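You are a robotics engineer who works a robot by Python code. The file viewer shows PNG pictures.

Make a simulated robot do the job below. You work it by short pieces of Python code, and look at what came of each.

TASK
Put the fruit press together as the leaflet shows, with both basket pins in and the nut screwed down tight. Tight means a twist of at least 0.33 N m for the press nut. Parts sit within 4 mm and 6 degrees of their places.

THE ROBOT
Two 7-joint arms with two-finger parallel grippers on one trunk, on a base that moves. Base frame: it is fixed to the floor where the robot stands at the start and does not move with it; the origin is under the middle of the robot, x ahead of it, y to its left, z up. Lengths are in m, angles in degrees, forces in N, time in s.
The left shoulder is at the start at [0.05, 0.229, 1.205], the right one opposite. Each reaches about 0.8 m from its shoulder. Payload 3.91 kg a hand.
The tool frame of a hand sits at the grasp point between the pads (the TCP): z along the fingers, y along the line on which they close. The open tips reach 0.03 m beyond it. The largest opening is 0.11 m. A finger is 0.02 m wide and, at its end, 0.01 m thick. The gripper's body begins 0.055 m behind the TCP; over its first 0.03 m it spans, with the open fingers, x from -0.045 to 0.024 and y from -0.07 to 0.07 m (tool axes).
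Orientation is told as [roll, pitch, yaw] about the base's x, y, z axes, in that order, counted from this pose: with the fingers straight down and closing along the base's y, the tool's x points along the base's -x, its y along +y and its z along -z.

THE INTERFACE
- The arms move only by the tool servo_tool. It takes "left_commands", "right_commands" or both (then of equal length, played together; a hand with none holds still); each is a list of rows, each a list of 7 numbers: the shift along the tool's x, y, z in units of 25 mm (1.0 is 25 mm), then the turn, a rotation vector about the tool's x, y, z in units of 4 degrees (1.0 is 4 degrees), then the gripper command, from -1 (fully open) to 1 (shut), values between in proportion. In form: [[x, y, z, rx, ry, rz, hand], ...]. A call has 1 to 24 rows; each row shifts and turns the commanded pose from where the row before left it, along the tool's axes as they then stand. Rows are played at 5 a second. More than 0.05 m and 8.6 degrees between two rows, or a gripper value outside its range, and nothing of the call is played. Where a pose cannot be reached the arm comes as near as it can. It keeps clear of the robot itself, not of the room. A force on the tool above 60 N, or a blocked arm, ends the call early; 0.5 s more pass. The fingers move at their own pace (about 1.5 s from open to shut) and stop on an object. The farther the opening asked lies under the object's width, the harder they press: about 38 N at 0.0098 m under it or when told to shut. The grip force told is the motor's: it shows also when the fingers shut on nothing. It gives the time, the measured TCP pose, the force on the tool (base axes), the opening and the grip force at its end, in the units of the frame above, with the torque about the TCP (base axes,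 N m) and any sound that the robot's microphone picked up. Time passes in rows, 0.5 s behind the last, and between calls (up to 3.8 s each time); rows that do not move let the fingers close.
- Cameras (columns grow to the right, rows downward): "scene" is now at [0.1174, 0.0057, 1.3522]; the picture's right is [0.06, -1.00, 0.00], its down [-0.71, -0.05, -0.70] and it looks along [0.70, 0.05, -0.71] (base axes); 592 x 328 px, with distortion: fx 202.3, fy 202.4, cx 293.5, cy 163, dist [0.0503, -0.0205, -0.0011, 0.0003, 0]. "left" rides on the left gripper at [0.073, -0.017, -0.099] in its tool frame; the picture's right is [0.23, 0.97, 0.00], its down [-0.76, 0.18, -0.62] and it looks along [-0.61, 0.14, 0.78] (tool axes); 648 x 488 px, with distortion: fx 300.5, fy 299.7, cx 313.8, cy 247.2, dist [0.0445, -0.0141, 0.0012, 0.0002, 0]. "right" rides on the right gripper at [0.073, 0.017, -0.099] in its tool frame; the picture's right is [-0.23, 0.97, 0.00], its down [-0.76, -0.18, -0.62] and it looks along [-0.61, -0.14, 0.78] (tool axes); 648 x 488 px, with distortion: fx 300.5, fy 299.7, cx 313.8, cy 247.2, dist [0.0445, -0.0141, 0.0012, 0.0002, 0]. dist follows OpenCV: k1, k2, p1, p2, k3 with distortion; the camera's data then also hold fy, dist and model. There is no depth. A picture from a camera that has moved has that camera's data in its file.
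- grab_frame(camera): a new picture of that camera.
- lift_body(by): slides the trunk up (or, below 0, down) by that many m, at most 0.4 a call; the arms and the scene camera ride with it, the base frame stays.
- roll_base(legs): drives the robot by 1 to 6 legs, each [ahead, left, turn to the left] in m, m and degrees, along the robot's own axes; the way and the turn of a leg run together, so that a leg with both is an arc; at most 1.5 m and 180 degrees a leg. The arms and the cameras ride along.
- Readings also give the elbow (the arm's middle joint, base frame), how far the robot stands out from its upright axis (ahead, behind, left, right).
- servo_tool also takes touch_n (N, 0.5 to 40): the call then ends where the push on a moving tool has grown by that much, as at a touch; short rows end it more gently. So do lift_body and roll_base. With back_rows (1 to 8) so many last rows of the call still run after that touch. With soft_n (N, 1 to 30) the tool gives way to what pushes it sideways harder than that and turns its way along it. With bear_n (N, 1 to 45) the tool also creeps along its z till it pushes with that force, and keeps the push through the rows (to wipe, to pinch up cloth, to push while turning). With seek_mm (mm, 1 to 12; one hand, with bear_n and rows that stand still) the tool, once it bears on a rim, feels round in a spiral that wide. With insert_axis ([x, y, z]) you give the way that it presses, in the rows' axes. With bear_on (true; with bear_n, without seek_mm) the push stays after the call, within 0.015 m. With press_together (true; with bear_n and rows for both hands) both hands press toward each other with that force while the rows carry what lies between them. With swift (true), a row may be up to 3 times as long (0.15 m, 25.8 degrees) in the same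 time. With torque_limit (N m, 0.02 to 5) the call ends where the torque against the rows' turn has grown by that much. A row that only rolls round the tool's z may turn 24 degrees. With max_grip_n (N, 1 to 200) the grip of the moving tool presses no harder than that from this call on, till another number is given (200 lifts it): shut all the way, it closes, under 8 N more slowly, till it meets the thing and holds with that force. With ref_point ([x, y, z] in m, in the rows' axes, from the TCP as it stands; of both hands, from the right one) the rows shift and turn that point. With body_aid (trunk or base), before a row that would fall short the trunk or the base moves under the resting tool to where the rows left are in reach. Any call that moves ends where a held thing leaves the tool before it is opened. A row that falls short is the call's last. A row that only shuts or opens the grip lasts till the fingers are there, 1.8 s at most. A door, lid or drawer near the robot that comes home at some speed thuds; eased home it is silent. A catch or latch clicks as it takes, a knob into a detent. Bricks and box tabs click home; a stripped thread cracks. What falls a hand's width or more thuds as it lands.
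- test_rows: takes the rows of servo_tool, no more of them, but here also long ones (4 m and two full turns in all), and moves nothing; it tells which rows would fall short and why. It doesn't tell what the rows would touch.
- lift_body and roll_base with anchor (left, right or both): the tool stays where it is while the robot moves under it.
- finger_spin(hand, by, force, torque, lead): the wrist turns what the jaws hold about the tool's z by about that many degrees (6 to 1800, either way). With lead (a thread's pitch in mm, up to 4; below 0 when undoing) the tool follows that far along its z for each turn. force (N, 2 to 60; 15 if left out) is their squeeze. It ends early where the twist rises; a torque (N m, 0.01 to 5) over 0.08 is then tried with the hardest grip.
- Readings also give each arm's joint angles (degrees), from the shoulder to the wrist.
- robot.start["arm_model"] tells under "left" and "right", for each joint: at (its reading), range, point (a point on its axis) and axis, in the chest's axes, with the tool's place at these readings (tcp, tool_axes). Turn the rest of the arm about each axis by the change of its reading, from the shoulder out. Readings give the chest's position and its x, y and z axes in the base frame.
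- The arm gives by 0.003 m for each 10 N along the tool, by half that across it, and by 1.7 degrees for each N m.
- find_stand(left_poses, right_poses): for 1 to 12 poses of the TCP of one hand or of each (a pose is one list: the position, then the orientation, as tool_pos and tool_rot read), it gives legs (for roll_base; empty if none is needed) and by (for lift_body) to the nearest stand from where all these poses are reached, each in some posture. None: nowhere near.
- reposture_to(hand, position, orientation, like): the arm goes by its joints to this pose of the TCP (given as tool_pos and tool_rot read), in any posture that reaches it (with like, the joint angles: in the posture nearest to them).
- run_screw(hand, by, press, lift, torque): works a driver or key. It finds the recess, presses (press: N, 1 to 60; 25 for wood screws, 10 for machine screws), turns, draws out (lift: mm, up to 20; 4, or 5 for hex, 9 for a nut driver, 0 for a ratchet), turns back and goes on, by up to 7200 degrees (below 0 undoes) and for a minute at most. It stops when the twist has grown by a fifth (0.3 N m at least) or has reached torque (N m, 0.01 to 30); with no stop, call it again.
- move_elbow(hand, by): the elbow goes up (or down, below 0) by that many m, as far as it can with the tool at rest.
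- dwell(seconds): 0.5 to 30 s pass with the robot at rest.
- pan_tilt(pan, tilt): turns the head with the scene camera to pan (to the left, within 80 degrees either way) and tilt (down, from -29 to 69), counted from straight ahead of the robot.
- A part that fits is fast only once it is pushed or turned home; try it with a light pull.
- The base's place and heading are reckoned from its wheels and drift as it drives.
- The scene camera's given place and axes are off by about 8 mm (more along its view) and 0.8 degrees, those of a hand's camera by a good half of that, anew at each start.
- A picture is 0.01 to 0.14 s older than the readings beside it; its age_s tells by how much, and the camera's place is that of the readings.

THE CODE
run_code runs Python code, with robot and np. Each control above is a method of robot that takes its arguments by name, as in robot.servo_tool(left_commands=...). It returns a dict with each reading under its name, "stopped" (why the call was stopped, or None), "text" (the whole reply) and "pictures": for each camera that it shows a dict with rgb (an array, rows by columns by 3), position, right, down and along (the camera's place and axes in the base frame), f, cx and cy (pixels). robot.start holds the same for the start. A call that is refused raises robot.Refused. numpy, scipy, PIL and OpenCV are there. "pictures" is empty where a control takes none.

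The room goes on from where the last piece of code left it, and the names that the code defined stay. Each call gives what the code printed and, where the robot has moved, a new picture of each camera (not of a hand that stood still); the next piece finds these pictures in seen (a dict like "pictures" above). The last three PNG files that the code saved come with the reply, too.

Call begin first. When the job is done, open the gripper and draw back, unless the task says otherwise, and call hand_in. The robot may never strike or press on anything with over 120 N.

Request:
begin()

```text
The code runs in /workdir/runs/start0.
clock: 0.0
left_tool_pos: [0.5249, 0.19, 1.2119]
left_tool_rot: [0.0, 0.0, 0.1]
left_force: [0.7, 0.3, 0.3]
left_wrist_torque: [0.01, -0.03, 0.01]
left_width: 0.11
left_grip_force: 0.1
left_joint angles: [111.3, 31.2, -88.1, 72.3, -76.0, 107.7, -136.3]
left_elbow: [0.3054, 0.3726, 1.3055]
right_tool_pos: [0.3534, -0.5796, 1.1747]
right_tool_rot: [0.0, -0.1, 0.0]
right_force: [0.1, 0.0, 0.1]
right_wrist_torque: [-0.05, -0.02, -0.02]
right_width: 0.1099
right_grip_force: 0.1
right_joint angles: [110.2, 6.7, 81.7, 80.7, 71.0, 98.6, 89.8]
right_elbow: [0.3372, -0.2833, 1.3109]
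trunk travel left (down, up): [-0.425, 0.078]
robot x, y, heading: [-0.0006, 0.0015, -0.2]
stands out: [0.574, 0.295, 0.436, 0.65]
chest position: [-0.0006, -0.0, 1.2055]
chest axes: [[1.0, 0.0, 0.0], [0.0, 1.0, 0.0], [0.0, 0.0, 1.0]]
head pan, tilt: [3.7, 45.5]
at 0 s; pictures: scene, right, left
```

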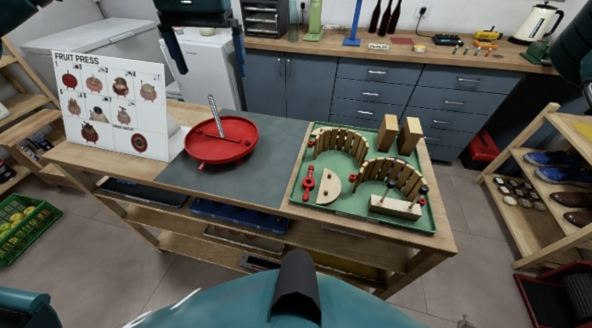

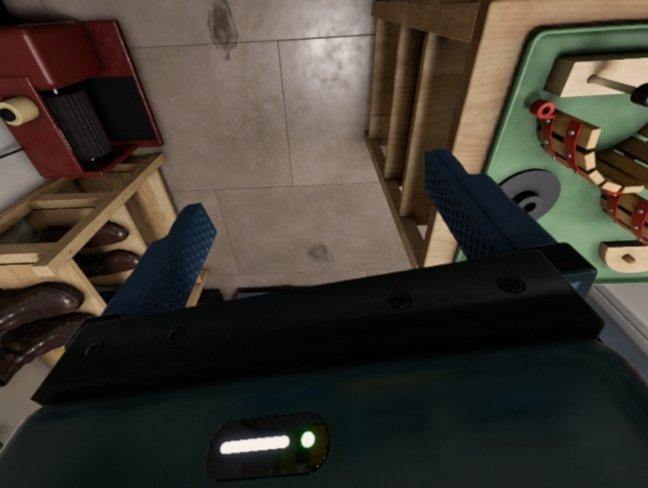

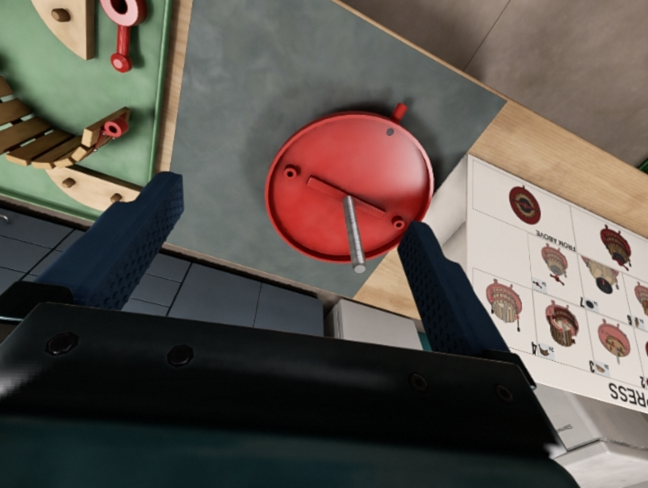

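```python
import cv2, json
from PIL import Image
s=robot.start
print(s.keys())
for k,v in s.items():
    if k not in('pictures','text'): print(k,v)
for c,p in s['pictures'].items():
    print(c,{k:v for k,v in p.items() if k!='rgb'})
def up(img,box,scale,name):
    x0,y0,x1,y1=box
    im=cv2.resize(img[y0:y1,x0:x1],None,fx=scale,fy=scale,interpolation=cv2.INTER_CUBIC)
    Image.fromarray(im).save(name)
up(s['pictures']['scene']['rgb'],(40,40,200,170),6,'a.png')
up(s['pictures']['scene']['rgb'],(280,100,450,250),6,'b.png')
```

```text
dict_keys(['stopped', 'text', 'clock', 'left_tool_pos', 'left_tool_rot', 'left_force', 'left_wrist_torque', 'left_width', 'left_grip_force', 'left_joint angles', 'left_elbow', 'right_tool_pos', 'right_tool_rot', 'right_force', 'right_wrist_torque', 'right_width', 'right_grip_force', 'right_joint angles', 'right_elbow', 'trunk travel left (down, up)', 'robot x, y, heading', 'stands out', 'chest position', 'chest axes', 'head pan, tilt', 'pictures', 'arm_model'])
stopped None
clock 0.0
left_tool_pos [0.5249, 0.19, 1.2119]
left_tool_rot [0.0, 0.0, 0.1]
left_force [0.7, 0.3, 0.3]
left_wrist_torque [0.01, -0.03, 0.01]
left_width 0.11
left_grip_force 0.1
left_joint angles [111.3, 31.2, -88.1, 72.3, -76.0, 107.7, -136.3]
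left_elbow [0.3054, 0.3726, 1.3055]
right_tool_pos [0.3534, -0.5796, 1.1747]
right_tool_rot [0.0, -0.1, 0.0]
right_force [0.1, 0.0, 0.1]
right_wrist_torque [-0.05, -0.02, -0.02]
right_width 0.1099
right_grip_force 0.1
right_joint angles [110.2, 6.7, 81.7, 80.7, 71.0, 98.6, 89.8]
right_elbow [0.3372, -0.2833, 1.3109]
trunk travel left (down, up) [-0.425, 0.078]
robot x, y, heading [-0.0006, 0.0015, -0.2]
stands out [0.574, 0.295, 0.436, 0.65]
chest position [-0.0006, -0.0, 1.2055]
chest axes [[1.0, 0.0, 0.0], [0.0, 1.0, 0.0], [0.0, 0.0, 1.0]]
head pan, tilt [3.7, 45.5]
arm_model {'left': {'at': [111.34, 31.21, -88.07, 72.34, -76.01, 107.69, -136.29], 'range': [[-66.0, 170.0], [-23.0, 147.0], [-147.0, 147.0], [2.0, 144.0], [-164.0, 164.0], [-115.0, 115.0], [-172.0, 172.0]], 'point': [[0.05, 0.1646, 0.0], [0.05, 0.229, 0.0], [0.1241, 0.2772, 0.0289], [0.3064, 0.3725, 0.1009], [0.3849, 0.3245, 0.1346], [0.5256, 0.1904, 0.1966], [0.5256, 0.1904, 0.1416]], 'axis': [[0.0, -1.0, 0.0], [-0.3639, 0.0, 0.9315], [-0.7966, -0.5182, -0.3112], [0.3799, -0.0289, -0.9246], [-0.6897, 0.6572, -0.3039], [0.69, 0.7238, -0.0005], [0.0003, 0.0004, 1.0]], 'slides': [False, False, False, False, False, False, False], 'tcp': [0.5255, 0.1904, 0.0066], 'tool_axes': [[-1.0, -0.0014, 0.0003], [-0.0014, 1.0, -0.0004], [-0.0003, -0.0004, -1.0]]}, 'right': {'at': [110.2, 6.66, 81.71, 80.66, 71.04, 98.61, 89.76], 'range': [[-66.0, 170.0], [-23.0, 147.0], [-147.0, 147.0], [2.0, 144.0], [-164.0, 164.0], [-115.0, 115.0], [-172.0, 172.0]], 'point': [[0.05, -0.1646, 0.0], [0.05, -0.229, 0.0], [0.1367, -0.2398, 0.0319], [0.3358, -0.2846, 0.1082], [0.3543, -0.3786, 0.1291], [0.3535, -0.5803, 0.1597], [0.3536, -0.5803, 0.1047]], 'axis': [[0.0, -1.0, 0.0], [0.3453, 0.0, -0.9385], [0.9322, -0.1159, 0.343], [0.326,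 -0.1432, -0.9345], [-0.0041, -0.9887, 0.15], [1.0, -0.0039, 0.0017], [0.0017, -0.0004, -1.0]], 'slides': [False, False, False, False, False, False, False], 'tcp': [0.3538, -0.5804, -0.0303], 'tool_axes': [[-1.0, -0.0002, -0.0017], [-0.0002, 1.0, -0.0004], [0.0017, -0.0004, -1.0]]}}
scene {'position': array([0.1174, 0.0057, 1.3522]), 'right': array([ 0.0646, -0.9979,  0.    ]), 'down': array([-0.7116, -0.0461, -0.7011]), 'along': array([ 0.6996,  0.0453, -0.7131]), 'f': 202.3, 'cx': 293.5, 'cy': 163.0, 'fy': 202.4, 'dist': array([ 0.0503, -0.0205, -0.0011,  0.0003,  0.    ]), 'model': 'radial', 'age_s': 0.081}
right {'position': array([ 0.2805, -0.5626,  1.2736]), 'right': array([0.2281, 0.9736, 0.0018]), 'down': array([ 0.7601, -0.1791,  0.6247]), 'along': array([ 0.6085, -0.1412, -0.7809]), 'f': 300.5, 'cx': 313.8, 'cy': 247.2, 'fy': 299.7, 'dist': array([ 0.0445, -0.0141,  0.0012,  0.0002,  0.    ]), 'model': 'radial', 'age_s': 0.098}
left {'position': array([0.4537, 0.174 , 1.3117]), 'right': array([-2.295e-01,  9.733e-01, -8.000e-04]), 'down': array([0.7605, 0.18  , 0.6238]), 'along': array([ 0.6073,  0.1425, -0.7816]), 'f': 300.5, 'cx': 313.8, 'cy': 247.2, 'fy': 299.7, 'dist': array([ 0.0445, -0.0141,  0.0012,  0.0002,  0.    ]), 'model': 'radial', 'age_s': 0.104}
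at 0 s; pictures: a.png, b.png
```

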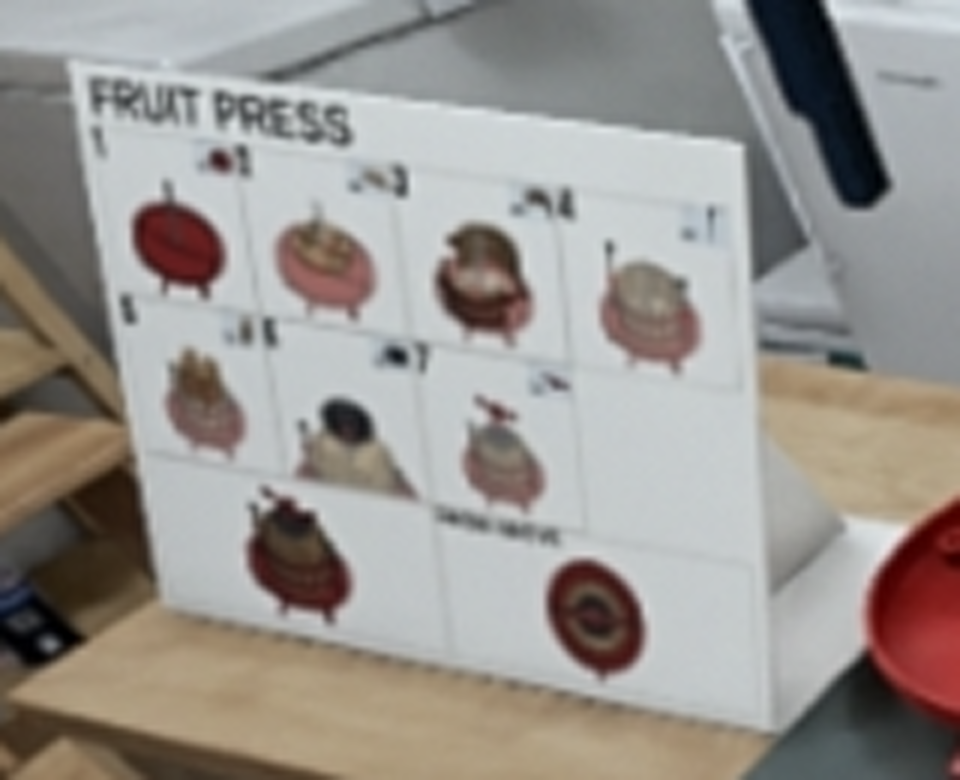

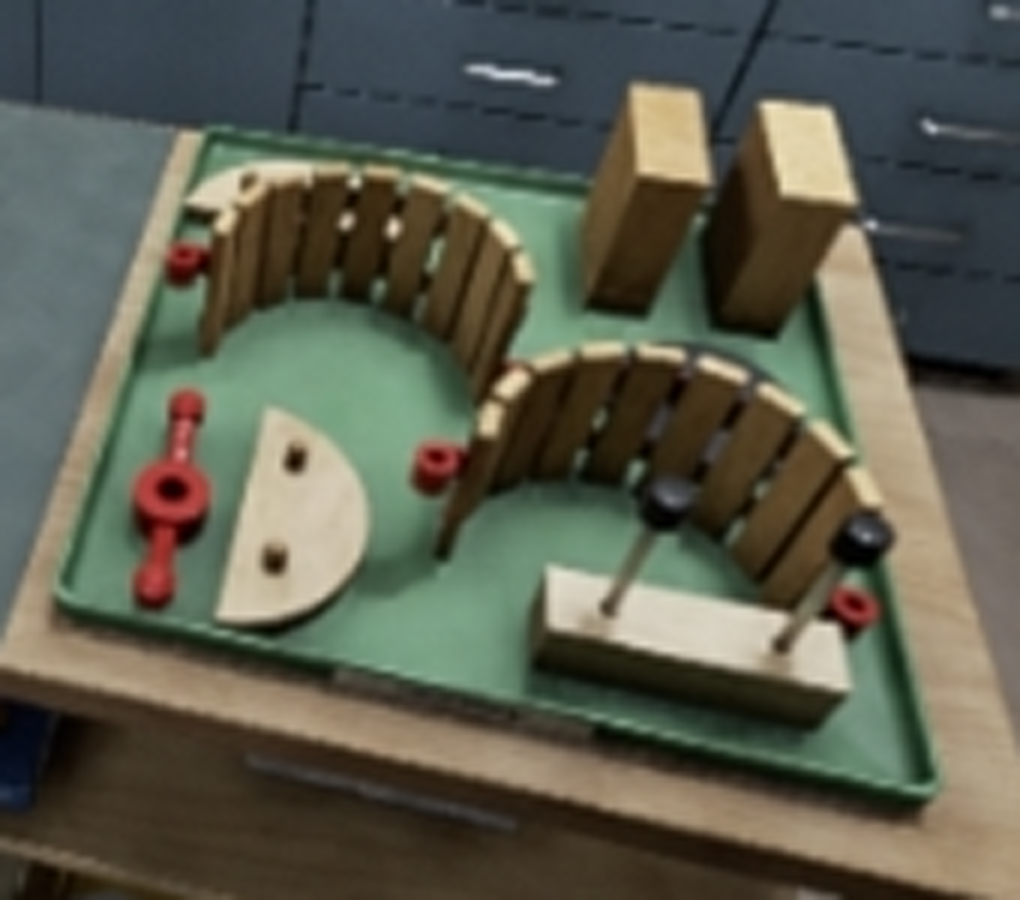

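```python
from scipy.spatial.transform import Rotation as Rot
R0=np.diag([-1.,1,-1])
def rpy2R(r): return Rot.from_euler('xyz',r,degrees=True).as_matrix()@R0
def R2rpy(R): return Rot.from_matrix(R@R0.T).as_euler('xyz',degrees=True)
def K(p): return np.array([[p['f'],0,p['cx']],[0,p.get('fy',p['f']),p['cy']],[0,0,1]])
def camR(p): return np.array([p['right'],p['down'],p['along']]).T
def ray(p,u,v):
    x=cv2.undistortPoints(np.array([[[u,v]]],float),K(p),np.array(p['dist'],float)).ravel()
    d=camR(p)@np.array([x[0],x[1],1]); return np.array(p['position'],float),d/np.linalg.norm(d)
def onz(p,u,v,z):
    o,d=ray(p,u,v); return o+d*(z-o[2])/d[2]
def proj(p,P):
    P=np.atleast_2d(np.array(P,float)); Q=(P-p['position'])@camR(p)
    uv,_=cv2.projectPoints(Q,np.zeros(3),np.zeros(3),K(p),np.array(p['dist'],float)); return uv.reshape(-1,2)
def tri(obs):
    A=np.zeros((3,3));b=np.zeros(3);rs=[]
    for p,u,v in obs:
        o,d=ray(p,u,v);M=np.eye(3)-np.outer(d,d);A+=M;b+=M@o;rs.append((o,M))
    X=np.linalg.solve(A,b); return X,[round(float(np.linalg.norm(M@(X-o))),4) for o,M in rs]
np.set_printoptions(precision=4,suppress=True)
P=s['pictures']
print('spindle top',tri([(P['scene'],210,96),(P['left'],359,268)]))
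print('leaf corner',tri([(P['scene'],168,161),(P['left'],468,153)]))
print('spindle foot',tri([(P['scene'],222,137),(P['left'],348,199)]))
print('mat corner',tri([(P['scene'],156,177),(P['left'],507,100)]))
print('nut',tri([(P['scene'],308.5,182),(P['left'],121,5)]))
print('lug',tri([(P['scene'],422,201),(P['right'],543,108)]))
```

```text
spindle top (array([0.6615, 0.2801, 1.063 ]), [0.0055, 0.0055])
leaf corner (array([0.5651, 0.4381, 0.8781]), [0.0062, 0.0062])
spindle foot (array([0.6556, 0.2799, 0.9176]), [0.0065, 0.0065])
mat corner (array([0.4914, 0.4399, 0.8838]), [0.0015, 0.0015])
nut (array([ 0.5001, -0.0194,  0.8918]), [0.0071, 0.0071])
lug (array([ 0.4453, -0.3172,  0.8865]), [0.0068, 0.0068])
at 0 s; pictures: none, as the robot has not moved
```

```python
for n,(u,v) in dict(bl=(67,141),br=(168,161),tfl=(41,157),tfr=(457,252),tbr=(422,139),trayFL=(289,200),trayFR=(436,233),trayBL=(314,122)).items(): print(n,onz(P['scene'],u,v,0.872))
print('leaf TR',tri([(P['scene'],164,64),(P['left'],463,345)]))
ST={'r':s}
def upd(r): ST['r']=r; return r
def pose(h):
    r=ST['r']; return np.array(r[h+'_tool_pos']),rpy2R(r[h+'_tool_rot'])
def show(r=None,hs=('left','right')):
    r=r or ST['r']
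    print('t',r['clock'],'stopped:',r['stopped'])
    for h in hs:
        if h+'_tool_pos' in r: print(' ',h,r[h+'_tool_pos'],r[h+'_tool_rot'],'F',r[h+'_force'],'T',r[h+'_wrist_torque'],'w',r[h+'_width'],'g',r[h+'_grip_force'],'J',r[h+'_joint angles'])
GR={'left':-1.,'right':-1.}
def w2g(w): return 1-2*w/0.11
def mkrows(p0,Ra,p1,Rb,g,step=0.03,astep=7.0,n=None):
    rv=Rot.from_matrix(Ra.T@Rb).as_rotvec(); ang=np.degrees(np.linalg.norm(rv))
    if n is None: n=max(1,int(np.ceil(np.linalg.norm(p1-p0)/step-1e-9)),int(np.ceil(ang/astep)))
    rows=[];R=Ra.copy()
    for i in range(n):
        d=R.T@((p1-p0)/n)
        rows.append([float(x) for x in list(d/0.025)+list(np.degrees(rv)/n/4)+[g]])
        R=R@Rot.from_rotvec(rv/n).as_matrix()
    return rows
def test(h,p1,Rb):
    p0,Ra=pose(h); rows=mkrows(p0,Ra,np.array(p1,float),Rb,GR[h],0.045,8)
    if len(rows)>24: rows=mkrows(p0,Ra,np.array(p1,float),Rb,GR[h],n=24)
    r=robot.test_rows(**{h+'_commands':rows}); print(r['text']); return r
def goto(h,p1,Rb=None,g=None,step=0.03,astep=7.0,quiet=False,**kw):
    p0,Ra=pose(h)
    if Rb is None: Rb=Ra
    if g is not None: GR[h]=g
    rows=mkrows(p0,Ra,np.array(p1,float),Rb,GR[h],step,astep)
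    for i in range(0,len(rows),24):
        r=upd(robot.servo_tool(**{h+'_commands':rows[i:i+24]},**kw))
        if r['stopped']: break
    if not quiet: show(r,(h,))
    return r
CAMOFF={'left':np.array([0.073,-0.017,-0.099]),'right':np.array([0.073,0.017,-0.099])}
CAMR={}
for h in('left','right'):
    p,R=pose(h); CAMR[h]=R.T@camR(P[h]); print(h,R.T@(P[h]['position']-p),CAMR[h].T)
```

```text
bl [0.6452 0.8571 0.872 ]
br [0.5706 0.4511 0.872 ]
tfl [0.5606 0.8758 0.872 ]
tfr [ 0.3282 -0.3541  0.872 ]
tbr [ 0.7427 -0.4292  0.872 ]
trayFL [0.4418 0.0394 0.872 ]
trayFR [ 0.3714 -0.3265  0.872 ]
trayBL [ 0.8314 -0.0331  0.872 ]
leaf TR (array([0.6744, 0.3839, 1.139 ]), [0.0068, 0.0068])
left [ 0.0712 -0.0159 -0.0998] [[ 0.2278  0.9737  0.0008]
 [-0.7608  0.1787 -0.6238]
 [-0.6075  0.1414  0.7816]]
right [ 0.0727  0.017  -0.099 ] [[-0.2281  0.9736 -0.0014]
 [-0.7612 -0.1791 -0.6234]
 [-0.6071 -0.1412  0.782 ]]
at 0 s; pictures: none, as the robot has not moved
```

```python
Rl=rpy2R([0,-50,-12])
test('left',[0.49,0.66,1.12],Rl)
```

```text
left hand would fall short: row 7, 8, 9, 10, 11 (row 7: joint 7 at its end (1 is at the shoulder); short by 0.025 m and 2.0 degrees; another posture of the arm reaches the last pose; with body_aid the robot looks for a place from which the rows are in reach)
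at 0 s; pictures: scene
```

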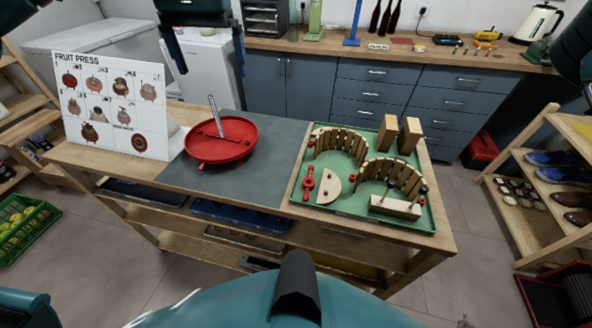

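```python
from scipy.optimize import least_squares
AM=s['arm_model']
def fk(h,q,full=False):
    m=AM[h]; R=np.eye(3); t=np.zeros(3); pts=[]
    for i in range(7):
        a=np.array(m['axis'][i]);a=a/np.linalg.norm(a);p=np.array(m['point'][i])
        pts.append(R@p+t)
        Ri=Rot.from_rotvec(a*np.radians(q[i]-m['at'][i])).as_matrix()
        t=R@(p-Ri@p)+t; R=R@Ri
    pos=R@np.array(m['tcp'])+t; Rt=R@np.array(m['tool_axes']).T
    return (pos,Rt,np.array(pts)) if full else (pos,Rt)
def chest():
    r=ST['r']; return np.array(r['chest position']),np.array(r['chest axes']).T
def ik(h,p,R,q0=None,ch=None,w=0.002):
    c,C=ch or chest(); pl=C.T@(np.array(p)-c); Rl=C.T@R
    rg=np.array(AM[h]['range']); q0=np.array(q0 if q0 is not None else ST['r'][h+'_joint angles'],float)
    q0=np.clip(q0,rg[:,0]+1,rg[:,1]-1)
    def f(q):
        a,B=fk(h,q); return np.r_[(a-pl)*10,Rot.from_matrix(B@Rl.T).as_rotvec()*2,w*np.radians(q-q0)]
    r=least_squares(f,q0,bounds=(rg[:,0],rg[:,1]),x_scale=50)
    a,B,pts=fk(h,r.x,True)
    return r.x.round(1),round(float(np.linalg.norm(a-pl)),4),round(float(np.degrees(Rot.from_matrix(B@Rl.T).magnitude())),1),(C@pts[3]+c).round(3)
for rp in ([0,-50,-12],[0,-50,0],[0,-40,10],[0,-60,0]):
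    print(rp,ik('left',[0.49,0.66,1.12],rpy2R(rp)))
Rflip=rpy2R([0,-80,-12])@Rot.from_euler('z',180,degrees=True).as_matrix()
print(ik('left',[0.49,0.66,1.12],Rflip,q0=[111,31,-88,72,-76,107,40]))
for y in (0.3,0.4,0.5,0.66):
    print(y,ik('left',[0.49,y,1.2],rpy2R([0,0,0])))
```

```text
[0, -50, -12] (array([  12.1,  106. ,  -26.8,   89.7,  -90. ,   21.9, -172. ]), 0.033, 22.7, array([0.051, 0.529, 1.284]))
[0, -50, 0] (array([  17.8,  100.6,  -24.6,   85.8,  -90. ,   32.3, -172. ]), 0.02, 13.3, array([0.052, 0.535, 1.258]))
[0, -40, 10] (array([ 152.3,   85.5, -147. ,   77.7,  -94.3,   55.1, -172. ]), 0.0115, 7.0, array([0.081, 0.537, 1.229]))
[0, -60, 0] (array([  28. ,  101.8,  -39.8,   88. ,  -90. ,   17.4, -172. ]), 0.0176, 12.1, array([0.039, 0.535, 1.258]))
(array([ 105.3,   92.5, -114.9,   64. ,   -1.2,   40. ,  -92.1]), 0.0, 0.0, array([0.056, 0.54 , 1.199]))
0.3 (array([ 111.6,   49.2,  -88.4,   83.1,  -77.6,  109.4, -143.7]), 0.0, 0.0, array([0.252, 0.451, 1.286]))
0.4 (array([ 112.8,   56.7,  -90.1,   75.3,  -82.3,  111.4, -159.9]), 0.0, 0.0, array([0.222, 0.477, 1.278]))
0.5 (array([ 112. ,   61.2,  -88.5,   65.6,  -90. ,  112. , -172. ]), 0.0107, 4.0, array([0.204, 0.491, 1.269]))
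0.66 (array([ 131.7,   66.3, -121.3,   60.1,  -90. ,   94.4, -172. ]), 0.0558, 23.6, array([0.161, 0.506, 1.291]))
at 0 s; pictures: none, as the robot has not moved
```

```python
Rflip=rpy2R([0,-82,-12])@Rot.from_euler('z',180,degrees=True).as_matrix()
goto('left',[0.42,0.33,1.28])
q=ik('left',[0.44,0.60,1.22],Rflip,q0=[105,92,-114,64,0,40,-92]);print(q)
r=upd(robot.reposture_to(hand='left',position=[0.44,0.60,1.22],orientation=[float(x) for x in R2rpy(Rflip)],like=[float(x) for x in q[0]]));show()
print(r['text'])
```

```text
t 1.9 stopped: None
  left [0.4186, 0.3317, 1.2798] [-0.1, -0.1, 0.0] F [0.0, 0.1, -0.3] T [0.03, 0.01, -0.03] w 0.11 g 0.0 J [136.2, 55.3, -105.0, 88.4, -64.0, 113.8, -144.7]
(array([ 91.7, 106.9, -83.3,  89.7, -29. ,  33.4, -61.5]), 0.0, 0.0, array([-0.022,  0.532,  1.203]))
t 4.3 stopped: None
  left [0.4403, 0.6003, 1.2197] [-0.1, 81.9, 167.8] F [0.4, 0.7, 0.3] T [-0.02, 0.01, -0.01] w 0.11 g 0.1 J [92.4, 106.9, -84.2, 89.4, -28.6, 33.7, -62.2]
  right [0.3535, -0.5797, 1.1746] [0.0, -0.1, 0.0] F [0.3, -0.1, 0.0] T [0.0, -0.03, -0.02] w 0.1099 g 0.0 J [110.1, 6.7, 81.7, 80.7, 71.2, 98.6, 89.7]
clock: 4.3
left_tool_pos: [0.4403, 0.6003, 1.2197]
left_tool_rot: [-0.1, 81.9, 167.8]
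left_force: [0.4, 0.7, 0.3]
left_wrist_torque: [-0.02, 0.01, -0.01]
left_width: 0.11
left_grip_force: 0.1
left_joint angles: [92.4, 106.9, -84.2, 89.4, -28.6, 33.7, -62.2]
left_elbow: [-0.022, 0.5298, 1.2049]
right_tool_pos: [0.3535, -0.5797, 1.1746]
right_tool_rot: [0.0, -0.1, 0.0]
right_force: [0.3, -0.1, 0.0]
right_wrist_torque: [0.0, -0.03, -0.02]
right_width: 0.1099
right_grip_force: 0.0
right_joint angles: [110.1, 6.7, 81.7, 80.7, 71.2, 98.6, 89.7]
right_elbow: [0.3372, -0.2833, 1.3109]
trunk travel left (down, up): [-0.425, 0.078]
robot x, y, heading: [-0.0006, 0.0015, -0.2]
stands out: [0.484, 0.295, 0.693, 0.65]
chest position: [0.0007, 0.0006, 1.2056]
chest axes: [[1.0, 0.0, -0.0001], [0.0, 1.0, 0.0], [0.0001, 0.0, 1.0]]
head pan, tilt: [3.7, 45.5]
at 4 s; pictures: scene, left
```

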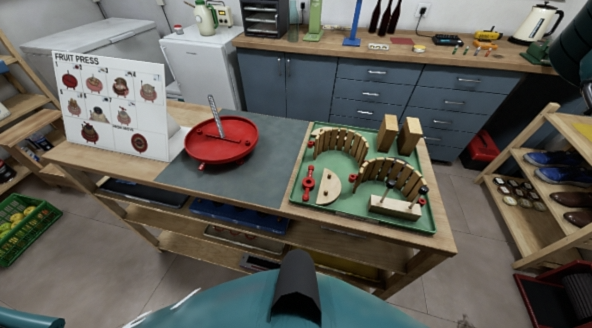

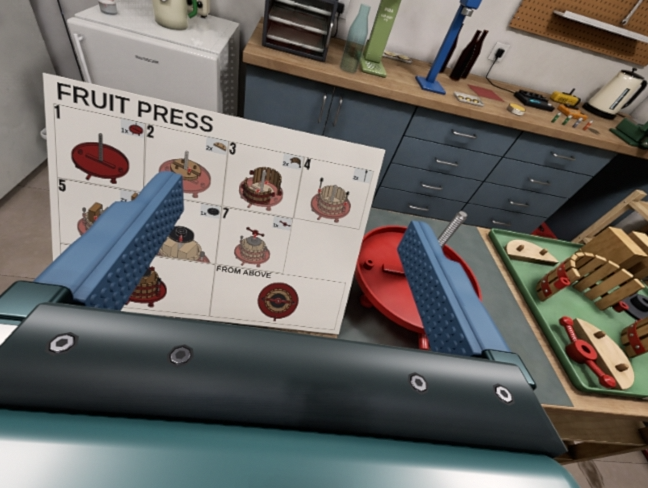

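```python
L1=seen['left']; S1=seen['scene']
cs={}
for n,a,b in (('TL',(52,50),(43,73)),('TR',(164,64),(385,150)),('BR',(168,161),(340,335))):
    cs[n]=tri([(S1,*a),(L1,*b)]);print(n,cs[n])
print('spindle',tri([(P['left'],359,268),(L1,462,214)]))
print('nut',tri([(P['left'],121,5),(L1,577,348)]))
print('BR',tri([(P['left'],468,153),(L1,340,335)]))
```

```text
TL (array([0.8005, 0.8412, 1.1215]), [0.0057, 0.0057])
TR (array([0.7197, 0.4237, 1.1215]), [0.0029, 0.0029])
BR (array([0.567 , 0.452 , 0.8711]), [0.004, 0.004])
spindle (array([0.6693, 0.2781, 1.0547]), [0.0016, 0.0016])
nut (array([ 0.5123, -0.0434,  0.854 ]), [0.004, 0.004])
BR (array([0.5726, 0.4462, 0.8526]), [0.001, 0.001])
at 4 s; pictures: none, as the robot has not moved
```

```python
BR=np.array([0.571,0.447,0.855]);TR=np.array([0.72,0.422,1.118]);TL=np.array([0.80,0.84,1.118])
lu=(TL-TR)/np.linalg.norm(TL-TR); lv=TR-BR; lv-=lu*(lv@lu); H=np.linalg.norm(lv); lv/=H; ln=np.cross(lv,lu); ln*=-np.sign(ln[0]); W=np.linalg.norm(TL-TR)
print(lu,lv,ln,W,H)
def lookpose(h,T,d,dist,upv,px=(314,150)):
    # camera at T-d*dist, pixel px looks along d, picture up near upv
    d=np.array(d,float);d/=np.linalg.norm(d)
    a=np.array([(px[0]-313.8)/300.5,(px[1]-247.2)/299.7,1]);a/=np.linalg.norm(a)
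    Rc,_=Rot.align_vectors([d,-np.array(upv,float)],[a,[0,1,0]],weights=[1e4,1])
    R=Rc.as_matrix()@CAMR[h].T
    return np.array(T)-d*dist-R@CAMOFF[h],R
views=[]
for a,b in ((0.75,0.72),(0.25,0.72),(0.35,0.45),(0.75,0.45),(0.75,0.2),(0.25,0.2)):
    T=BR+lu*W*a+lv*H*b
    p,R=lookpose('left',T,-ln,0.21,lv)
    tips=[p+R@np.array([0,y,0.03]) for y in(-0.065,0.065)]+[p+R@np.array([-0.045,y,-0.055]) for y in(-0.07,0.07)]
    print(p,R2rpy(R),[round((t-BR)@ln,3) for t in tips],[round(t[2],3) for t in tips],ik('left',p,R))
    views.append((p,R))
```

```text
[0.188  0.9822 0.    ] [ 0.4891 -0.0936  0.8672] [-0.8517  0.163   0.498 ] 0.4255866539260835 0.30328710737409953
[0.6431 0.7583 1.0591] [-54.5105  73.9411 113.5637] [np.float64(0.068), np.float64(0.058), np.float64(0.133), np.float64(0.121)] [np.float64(1.069), np.float64(1.04), np.float64(1.04), np.float64(1.009)] (array([  74.6,   54.9,  -90.4,    7.5,    7.6,   45.9, -109.9]), 0.0601, 12.5, array([0.238, 0.472, 1.154]))
[0.6031 0.5493 1.0591] [-54.5105  73.9411 113.5637] [np.float64(0.068), np.float64(0.058), np.float64(0.133), np.float64(0.121)] [np.float64(1.069), np.float64(1.04), np.float64(1.04), np.float64(1.009)] (array([  49.1,   75. ,  -58.5,   69.3,   -1.9,   18.6, -110.9]), 0.0, 0.0, array([0.131, 0.525, 1.15 ]))
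[0.5711 0.5987 0.9881] [-54.5105  73.9411 113.5637] [np.float64(0.068), np.float64(0.058), np.float64(0.133), np.float64(0.121)] [np.float64(0.998), np.float64(0.969), np.float64(0.969), np.float64(0.938)] (array([  40.8,   72.1,  -59. ,   55.6,   15.1,   32.1, -128.7]), 0.0, 0.0, array([0.132, 0.519, 1.128]))
[0.6031 0.7659 0.9881] [-54.5105  73.9411 113.5637] [np.float64(0.068), np.float64(0.058), np.float64(0.133), np.float64(0.121)] [np.float64(0.998), np.float64(0.969), np.float64(0.969), np.float64(0.938)] (array([  64.5,   56.2,  -94.2,    7.5,   23. ,   48.7, -117.9]), 0.0583, 12.5, array([0.221, 0.476, 1.123]))
[0.566  0.773  0.9223] [-54.5105  73.9411 113.5637] [np.float64(0.068), np.float64(0.058), np.float64(0.133), np.float64(0.121)] [np.float64(0.932), np.float64(0.903), np.float64(0.904), np.float64(0.872)] (array([  54.6,   56.4,  -94.5,    7.5,   34.1,   50.5, -124.6]), 0.0622, 13.6, array([0.203, 0.477, 1.095]))
[0.526  0.564  0.9223] [-54.5105  73.9411 113.5637] [np.float64(0.068), np.float64(0.058), np.float64(0.133), np.float64(0.121)] [np.float64(0.932), np.float64(0.903), np.float64(0.904), np.float64(0.872)] (array([  32.4,   75.2,  -67.3,   65.7,   46.8,   34.4, -157.5]), 0.0, 0.0, array([0.109, 0.525, 1.128]))
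at 4 s; pictures: none, as the robot has not moved
```

```python
views=[]
for a,b,ku,kv,dist in ((0.25,0.72,0,0,0.21),(0.70,0.72,0.45,0,0.24),(0.72,0.45,0.45,-0.15,0.24),(0.35,0.45,0,-0.1,0.21),(0.27,0.17,0,-0.35,0.215),(0.74,0.17,0.4,-0.35,0.24)):
    T=BR+lu*W*a+lv*H*b
    p,R=lookpose('left',T,-ln+ku*lu+kv*lv,dist,lv)
    tips=[p+R@np.array([0,y,0.03]) for y in(-0.065,0.065)]+[p+R@np.array([-0.045,y,-0.055]) for y in(-0.07,0.07)]
    print(p,R2rpy(R),np.array([(t-BR)@ln for t in tips]),np.array([t[2] for t in tips]),ik('left',p,R,q0=[50,75,-60,60,0,25,-110]))
    views.append((p,R))
test('left',*views[0])
```

```text
[0.6031 0.5493 1.0591] [-54.5105  73.9411 113.5637] [0.0681 0.0577 0.1326 0.1214] [1.0689 1.0396 1.0404 1.0089] (array([  49.9,   75.1,  -59.6,   69.3,   -0.8,   18.6, -111.7]), 0.0, 0.0, array([0.131, 0.525, 1.151]))
[0.6133 0.6918 1.0687] [-74.1282  64.0638 116.2455] [0.1154 0.054  0.1805 0.1143] [1.0925 1.0378 1.0643 1.0054] (array([  55.2,   67. ,  -56. ,   45. ,   -5.8,   13.3, -121.1]), 0.0, 0.0, array([0.169, 0.509, 1.137]))
[0.5799 0.7053 1.0139] [-58.9117  61.0206 131.3635] [0.1159 0.058  0.1891 0.1267] [1.0333 0.9794 1.0173 0.9592] (array([  50.7,   70.5,  -60.8,   47.2,   -5.2,   12.3, -116.7]), 0.0, 0.0, array([0.15 , 0.516, 1.137]))
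[0.573  0.5984 0.9976] [-40.5104  70.1629 126.8959] [0.0688 0.0612 0.1399 0.1318] [1.0042 0.9755 0.9849 0.954 ] (array([  45.3,   74.2,  -61.1,   58.3,    0.4,   28.4, -114. ]), 0.0, 0.0, array([0.129, 0.523, 1.141]))
[0.53   0.5719 0.9492] [-22.7592  58.8056 143.0176] [0.0725 0.0719 0.1565 0.1558] [0.9479 0.9219 0.951  0.923 ] (array([ 47.9,  81.5, -72.8,  72.2, -12.8,  19.5, -98.1]), 0.0, 0.0, array([0.103, 0.533, 1.167]))
[0.5489 0.7243 0.9613] [-42.1727  55.269  145.5171] [0.1132 0.065  0.1959 0.1439] [0.9735 0.9237 0.9743 0.9207] (array([  55.5,   70.6,  -74.9,   40.6,  -13.2,   18.6, -102.7]), 0.0, 0.0, array([0.154, 0.516, 1.141]))
every row is in reach
at 4 s; pictures: scene
```

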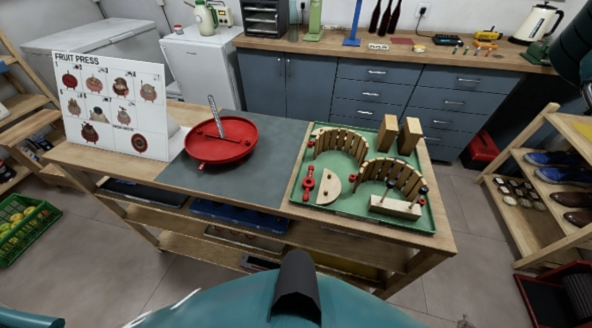

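```python
def grab(c):
    r=robot.grab_frame(camera=c); return r['pictures'][c]
LV=[]
for i in range(3):
    r=goto('left',*views[i],touch_n=8) if i==0 and False else goto('left',*views[i],step=0.025)
    im=grab('left'); LV.append(im)
    up(im['rgb'],(110,0,540,290),2.6,f'lv{i}.png')
```

```text
t 6.8 stopped: None
  left [0.6025, 0.5489, 1.0589] [-55.3, 74.0, 113.2] F [0.4, -0.4, -0.1] T [0.0, 0.04, -0.03] w 0.11 g 0.1 J [82.5, 76.1, -103.4, 68.9, 34.3, 21.1, -136.3]
t 8.7 stopped: None
  left [0.6138, 0.6898, 1.0658] [-73.7, 63.9, 116.2] F [-0.2, -0.5, -0.2] T [0.0, 0.02, -0.01] w 0.11 g 0.1 J [73.4, 68.5, -90.9, 43.9, 37.9, 16.2, -148.2]
t 9.7 stopped: None
  left [0.5804, 0.7055, 1.0152] [-59.2, 61.4, 131.1] F [-0.7, -0.6, -0.4] T [0.02, 0.01, -0.01] w 0.11 g 0.1 J [71.4, 71.2, -96.8, 45.9, 39.6, 15.2, -145.8]
at 10 s; pictures: scene, left, lv0.png, lv1.png, lv2.png
```

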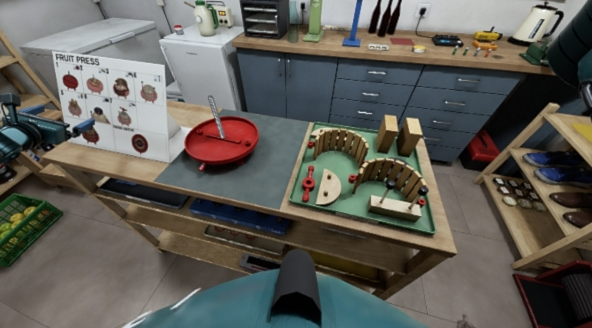

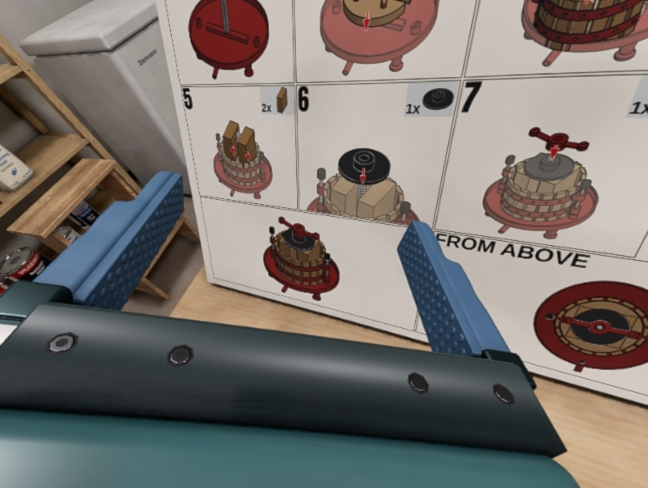

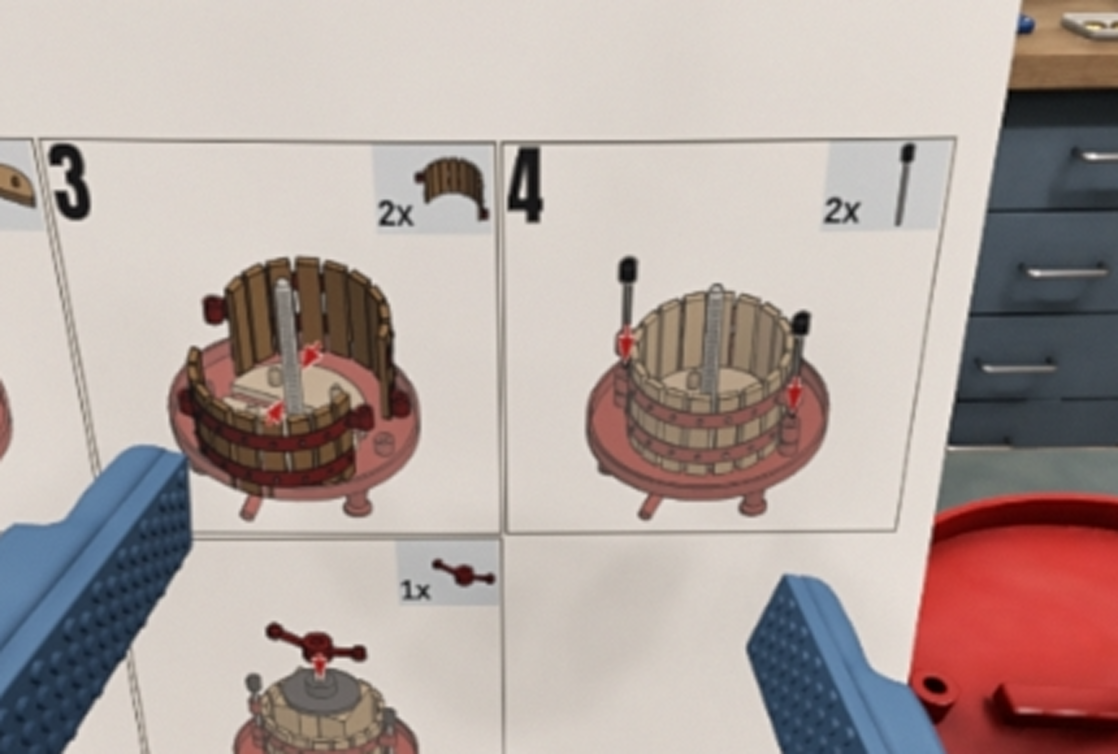

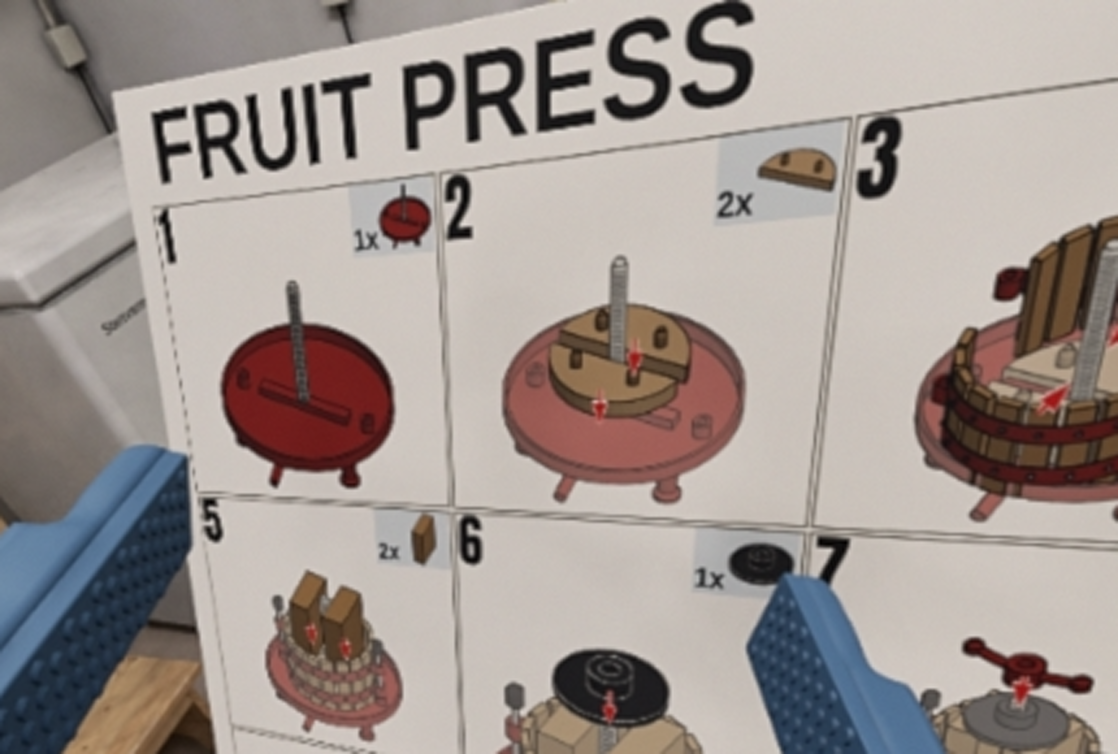

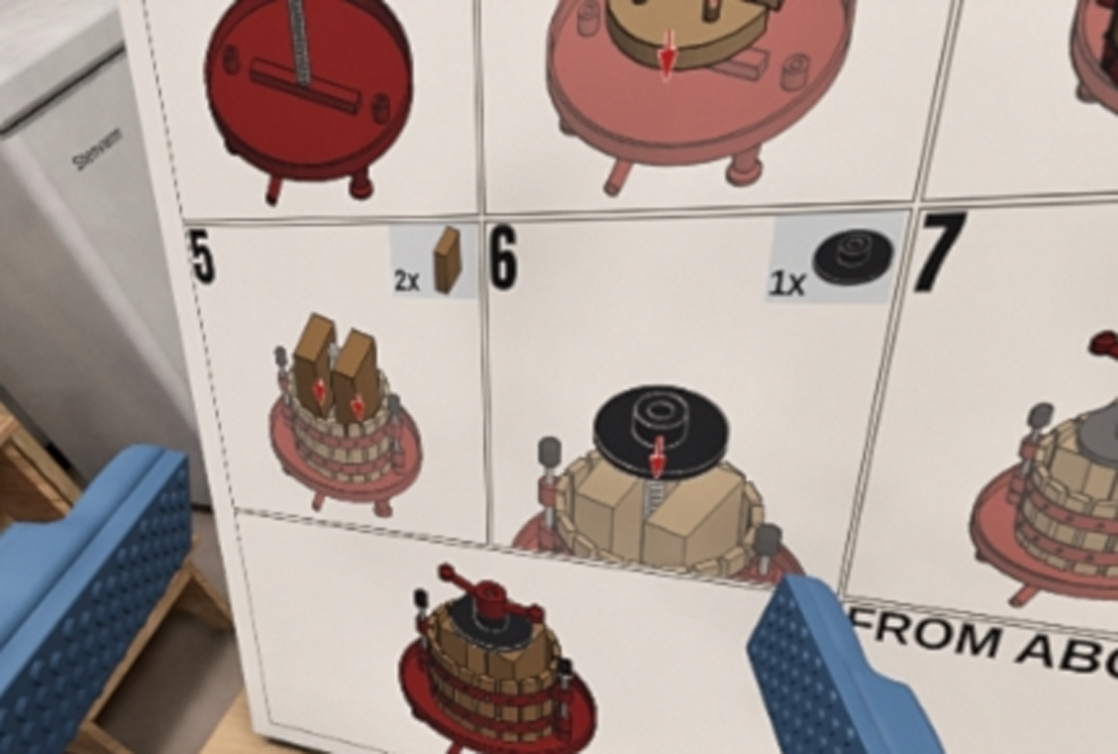

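```python
for i in range(3,6):
    r=goto('left',*views[i],step=0.025)
    im=grab('left'); LV.append(im)
    up(im['rgb'],(170,30,460,270),4,f'lv{i}.png')
```

```text
t 11.1 stopped: None
  left [0.5749, 0.6001, 0.9996] [-40.0, 69.8, 127.6] F [0.1, -0.3, -0.1] T [0.02, 0.02, -0.05] w 0.11 g 0.1 J [74.8, 74.8, -103.8, 57.4, 27.3, 30.4, -128.8]
t 12.3 stopped: None
  left [0.5289, 0.5721, 0.9492] [-22.6, 59.2, 143.2] F [-0.3, 1.2, -0.4] T [0.0, 0.0, 0.01] w 0.11 g 0.0 J [80.1, 81.1, -112.1, 71.8, 11.0, 19.7, -115.8]
t 14.1 stopped: None
  left [0.5501, 0.7269, 0.9618] [-42.0, 55.0, 145.2] F [-0.5, -0.9, -0.8] T [-0.01, -0.01, 0.01] w 0.11 g 0.0 J [70.5, 68.9, -103.7, 37.0, 15.5, 20.8, -117.9]
at 14 s; pictures: scene, left, lv3.png, lv4.png, lv5.png
```

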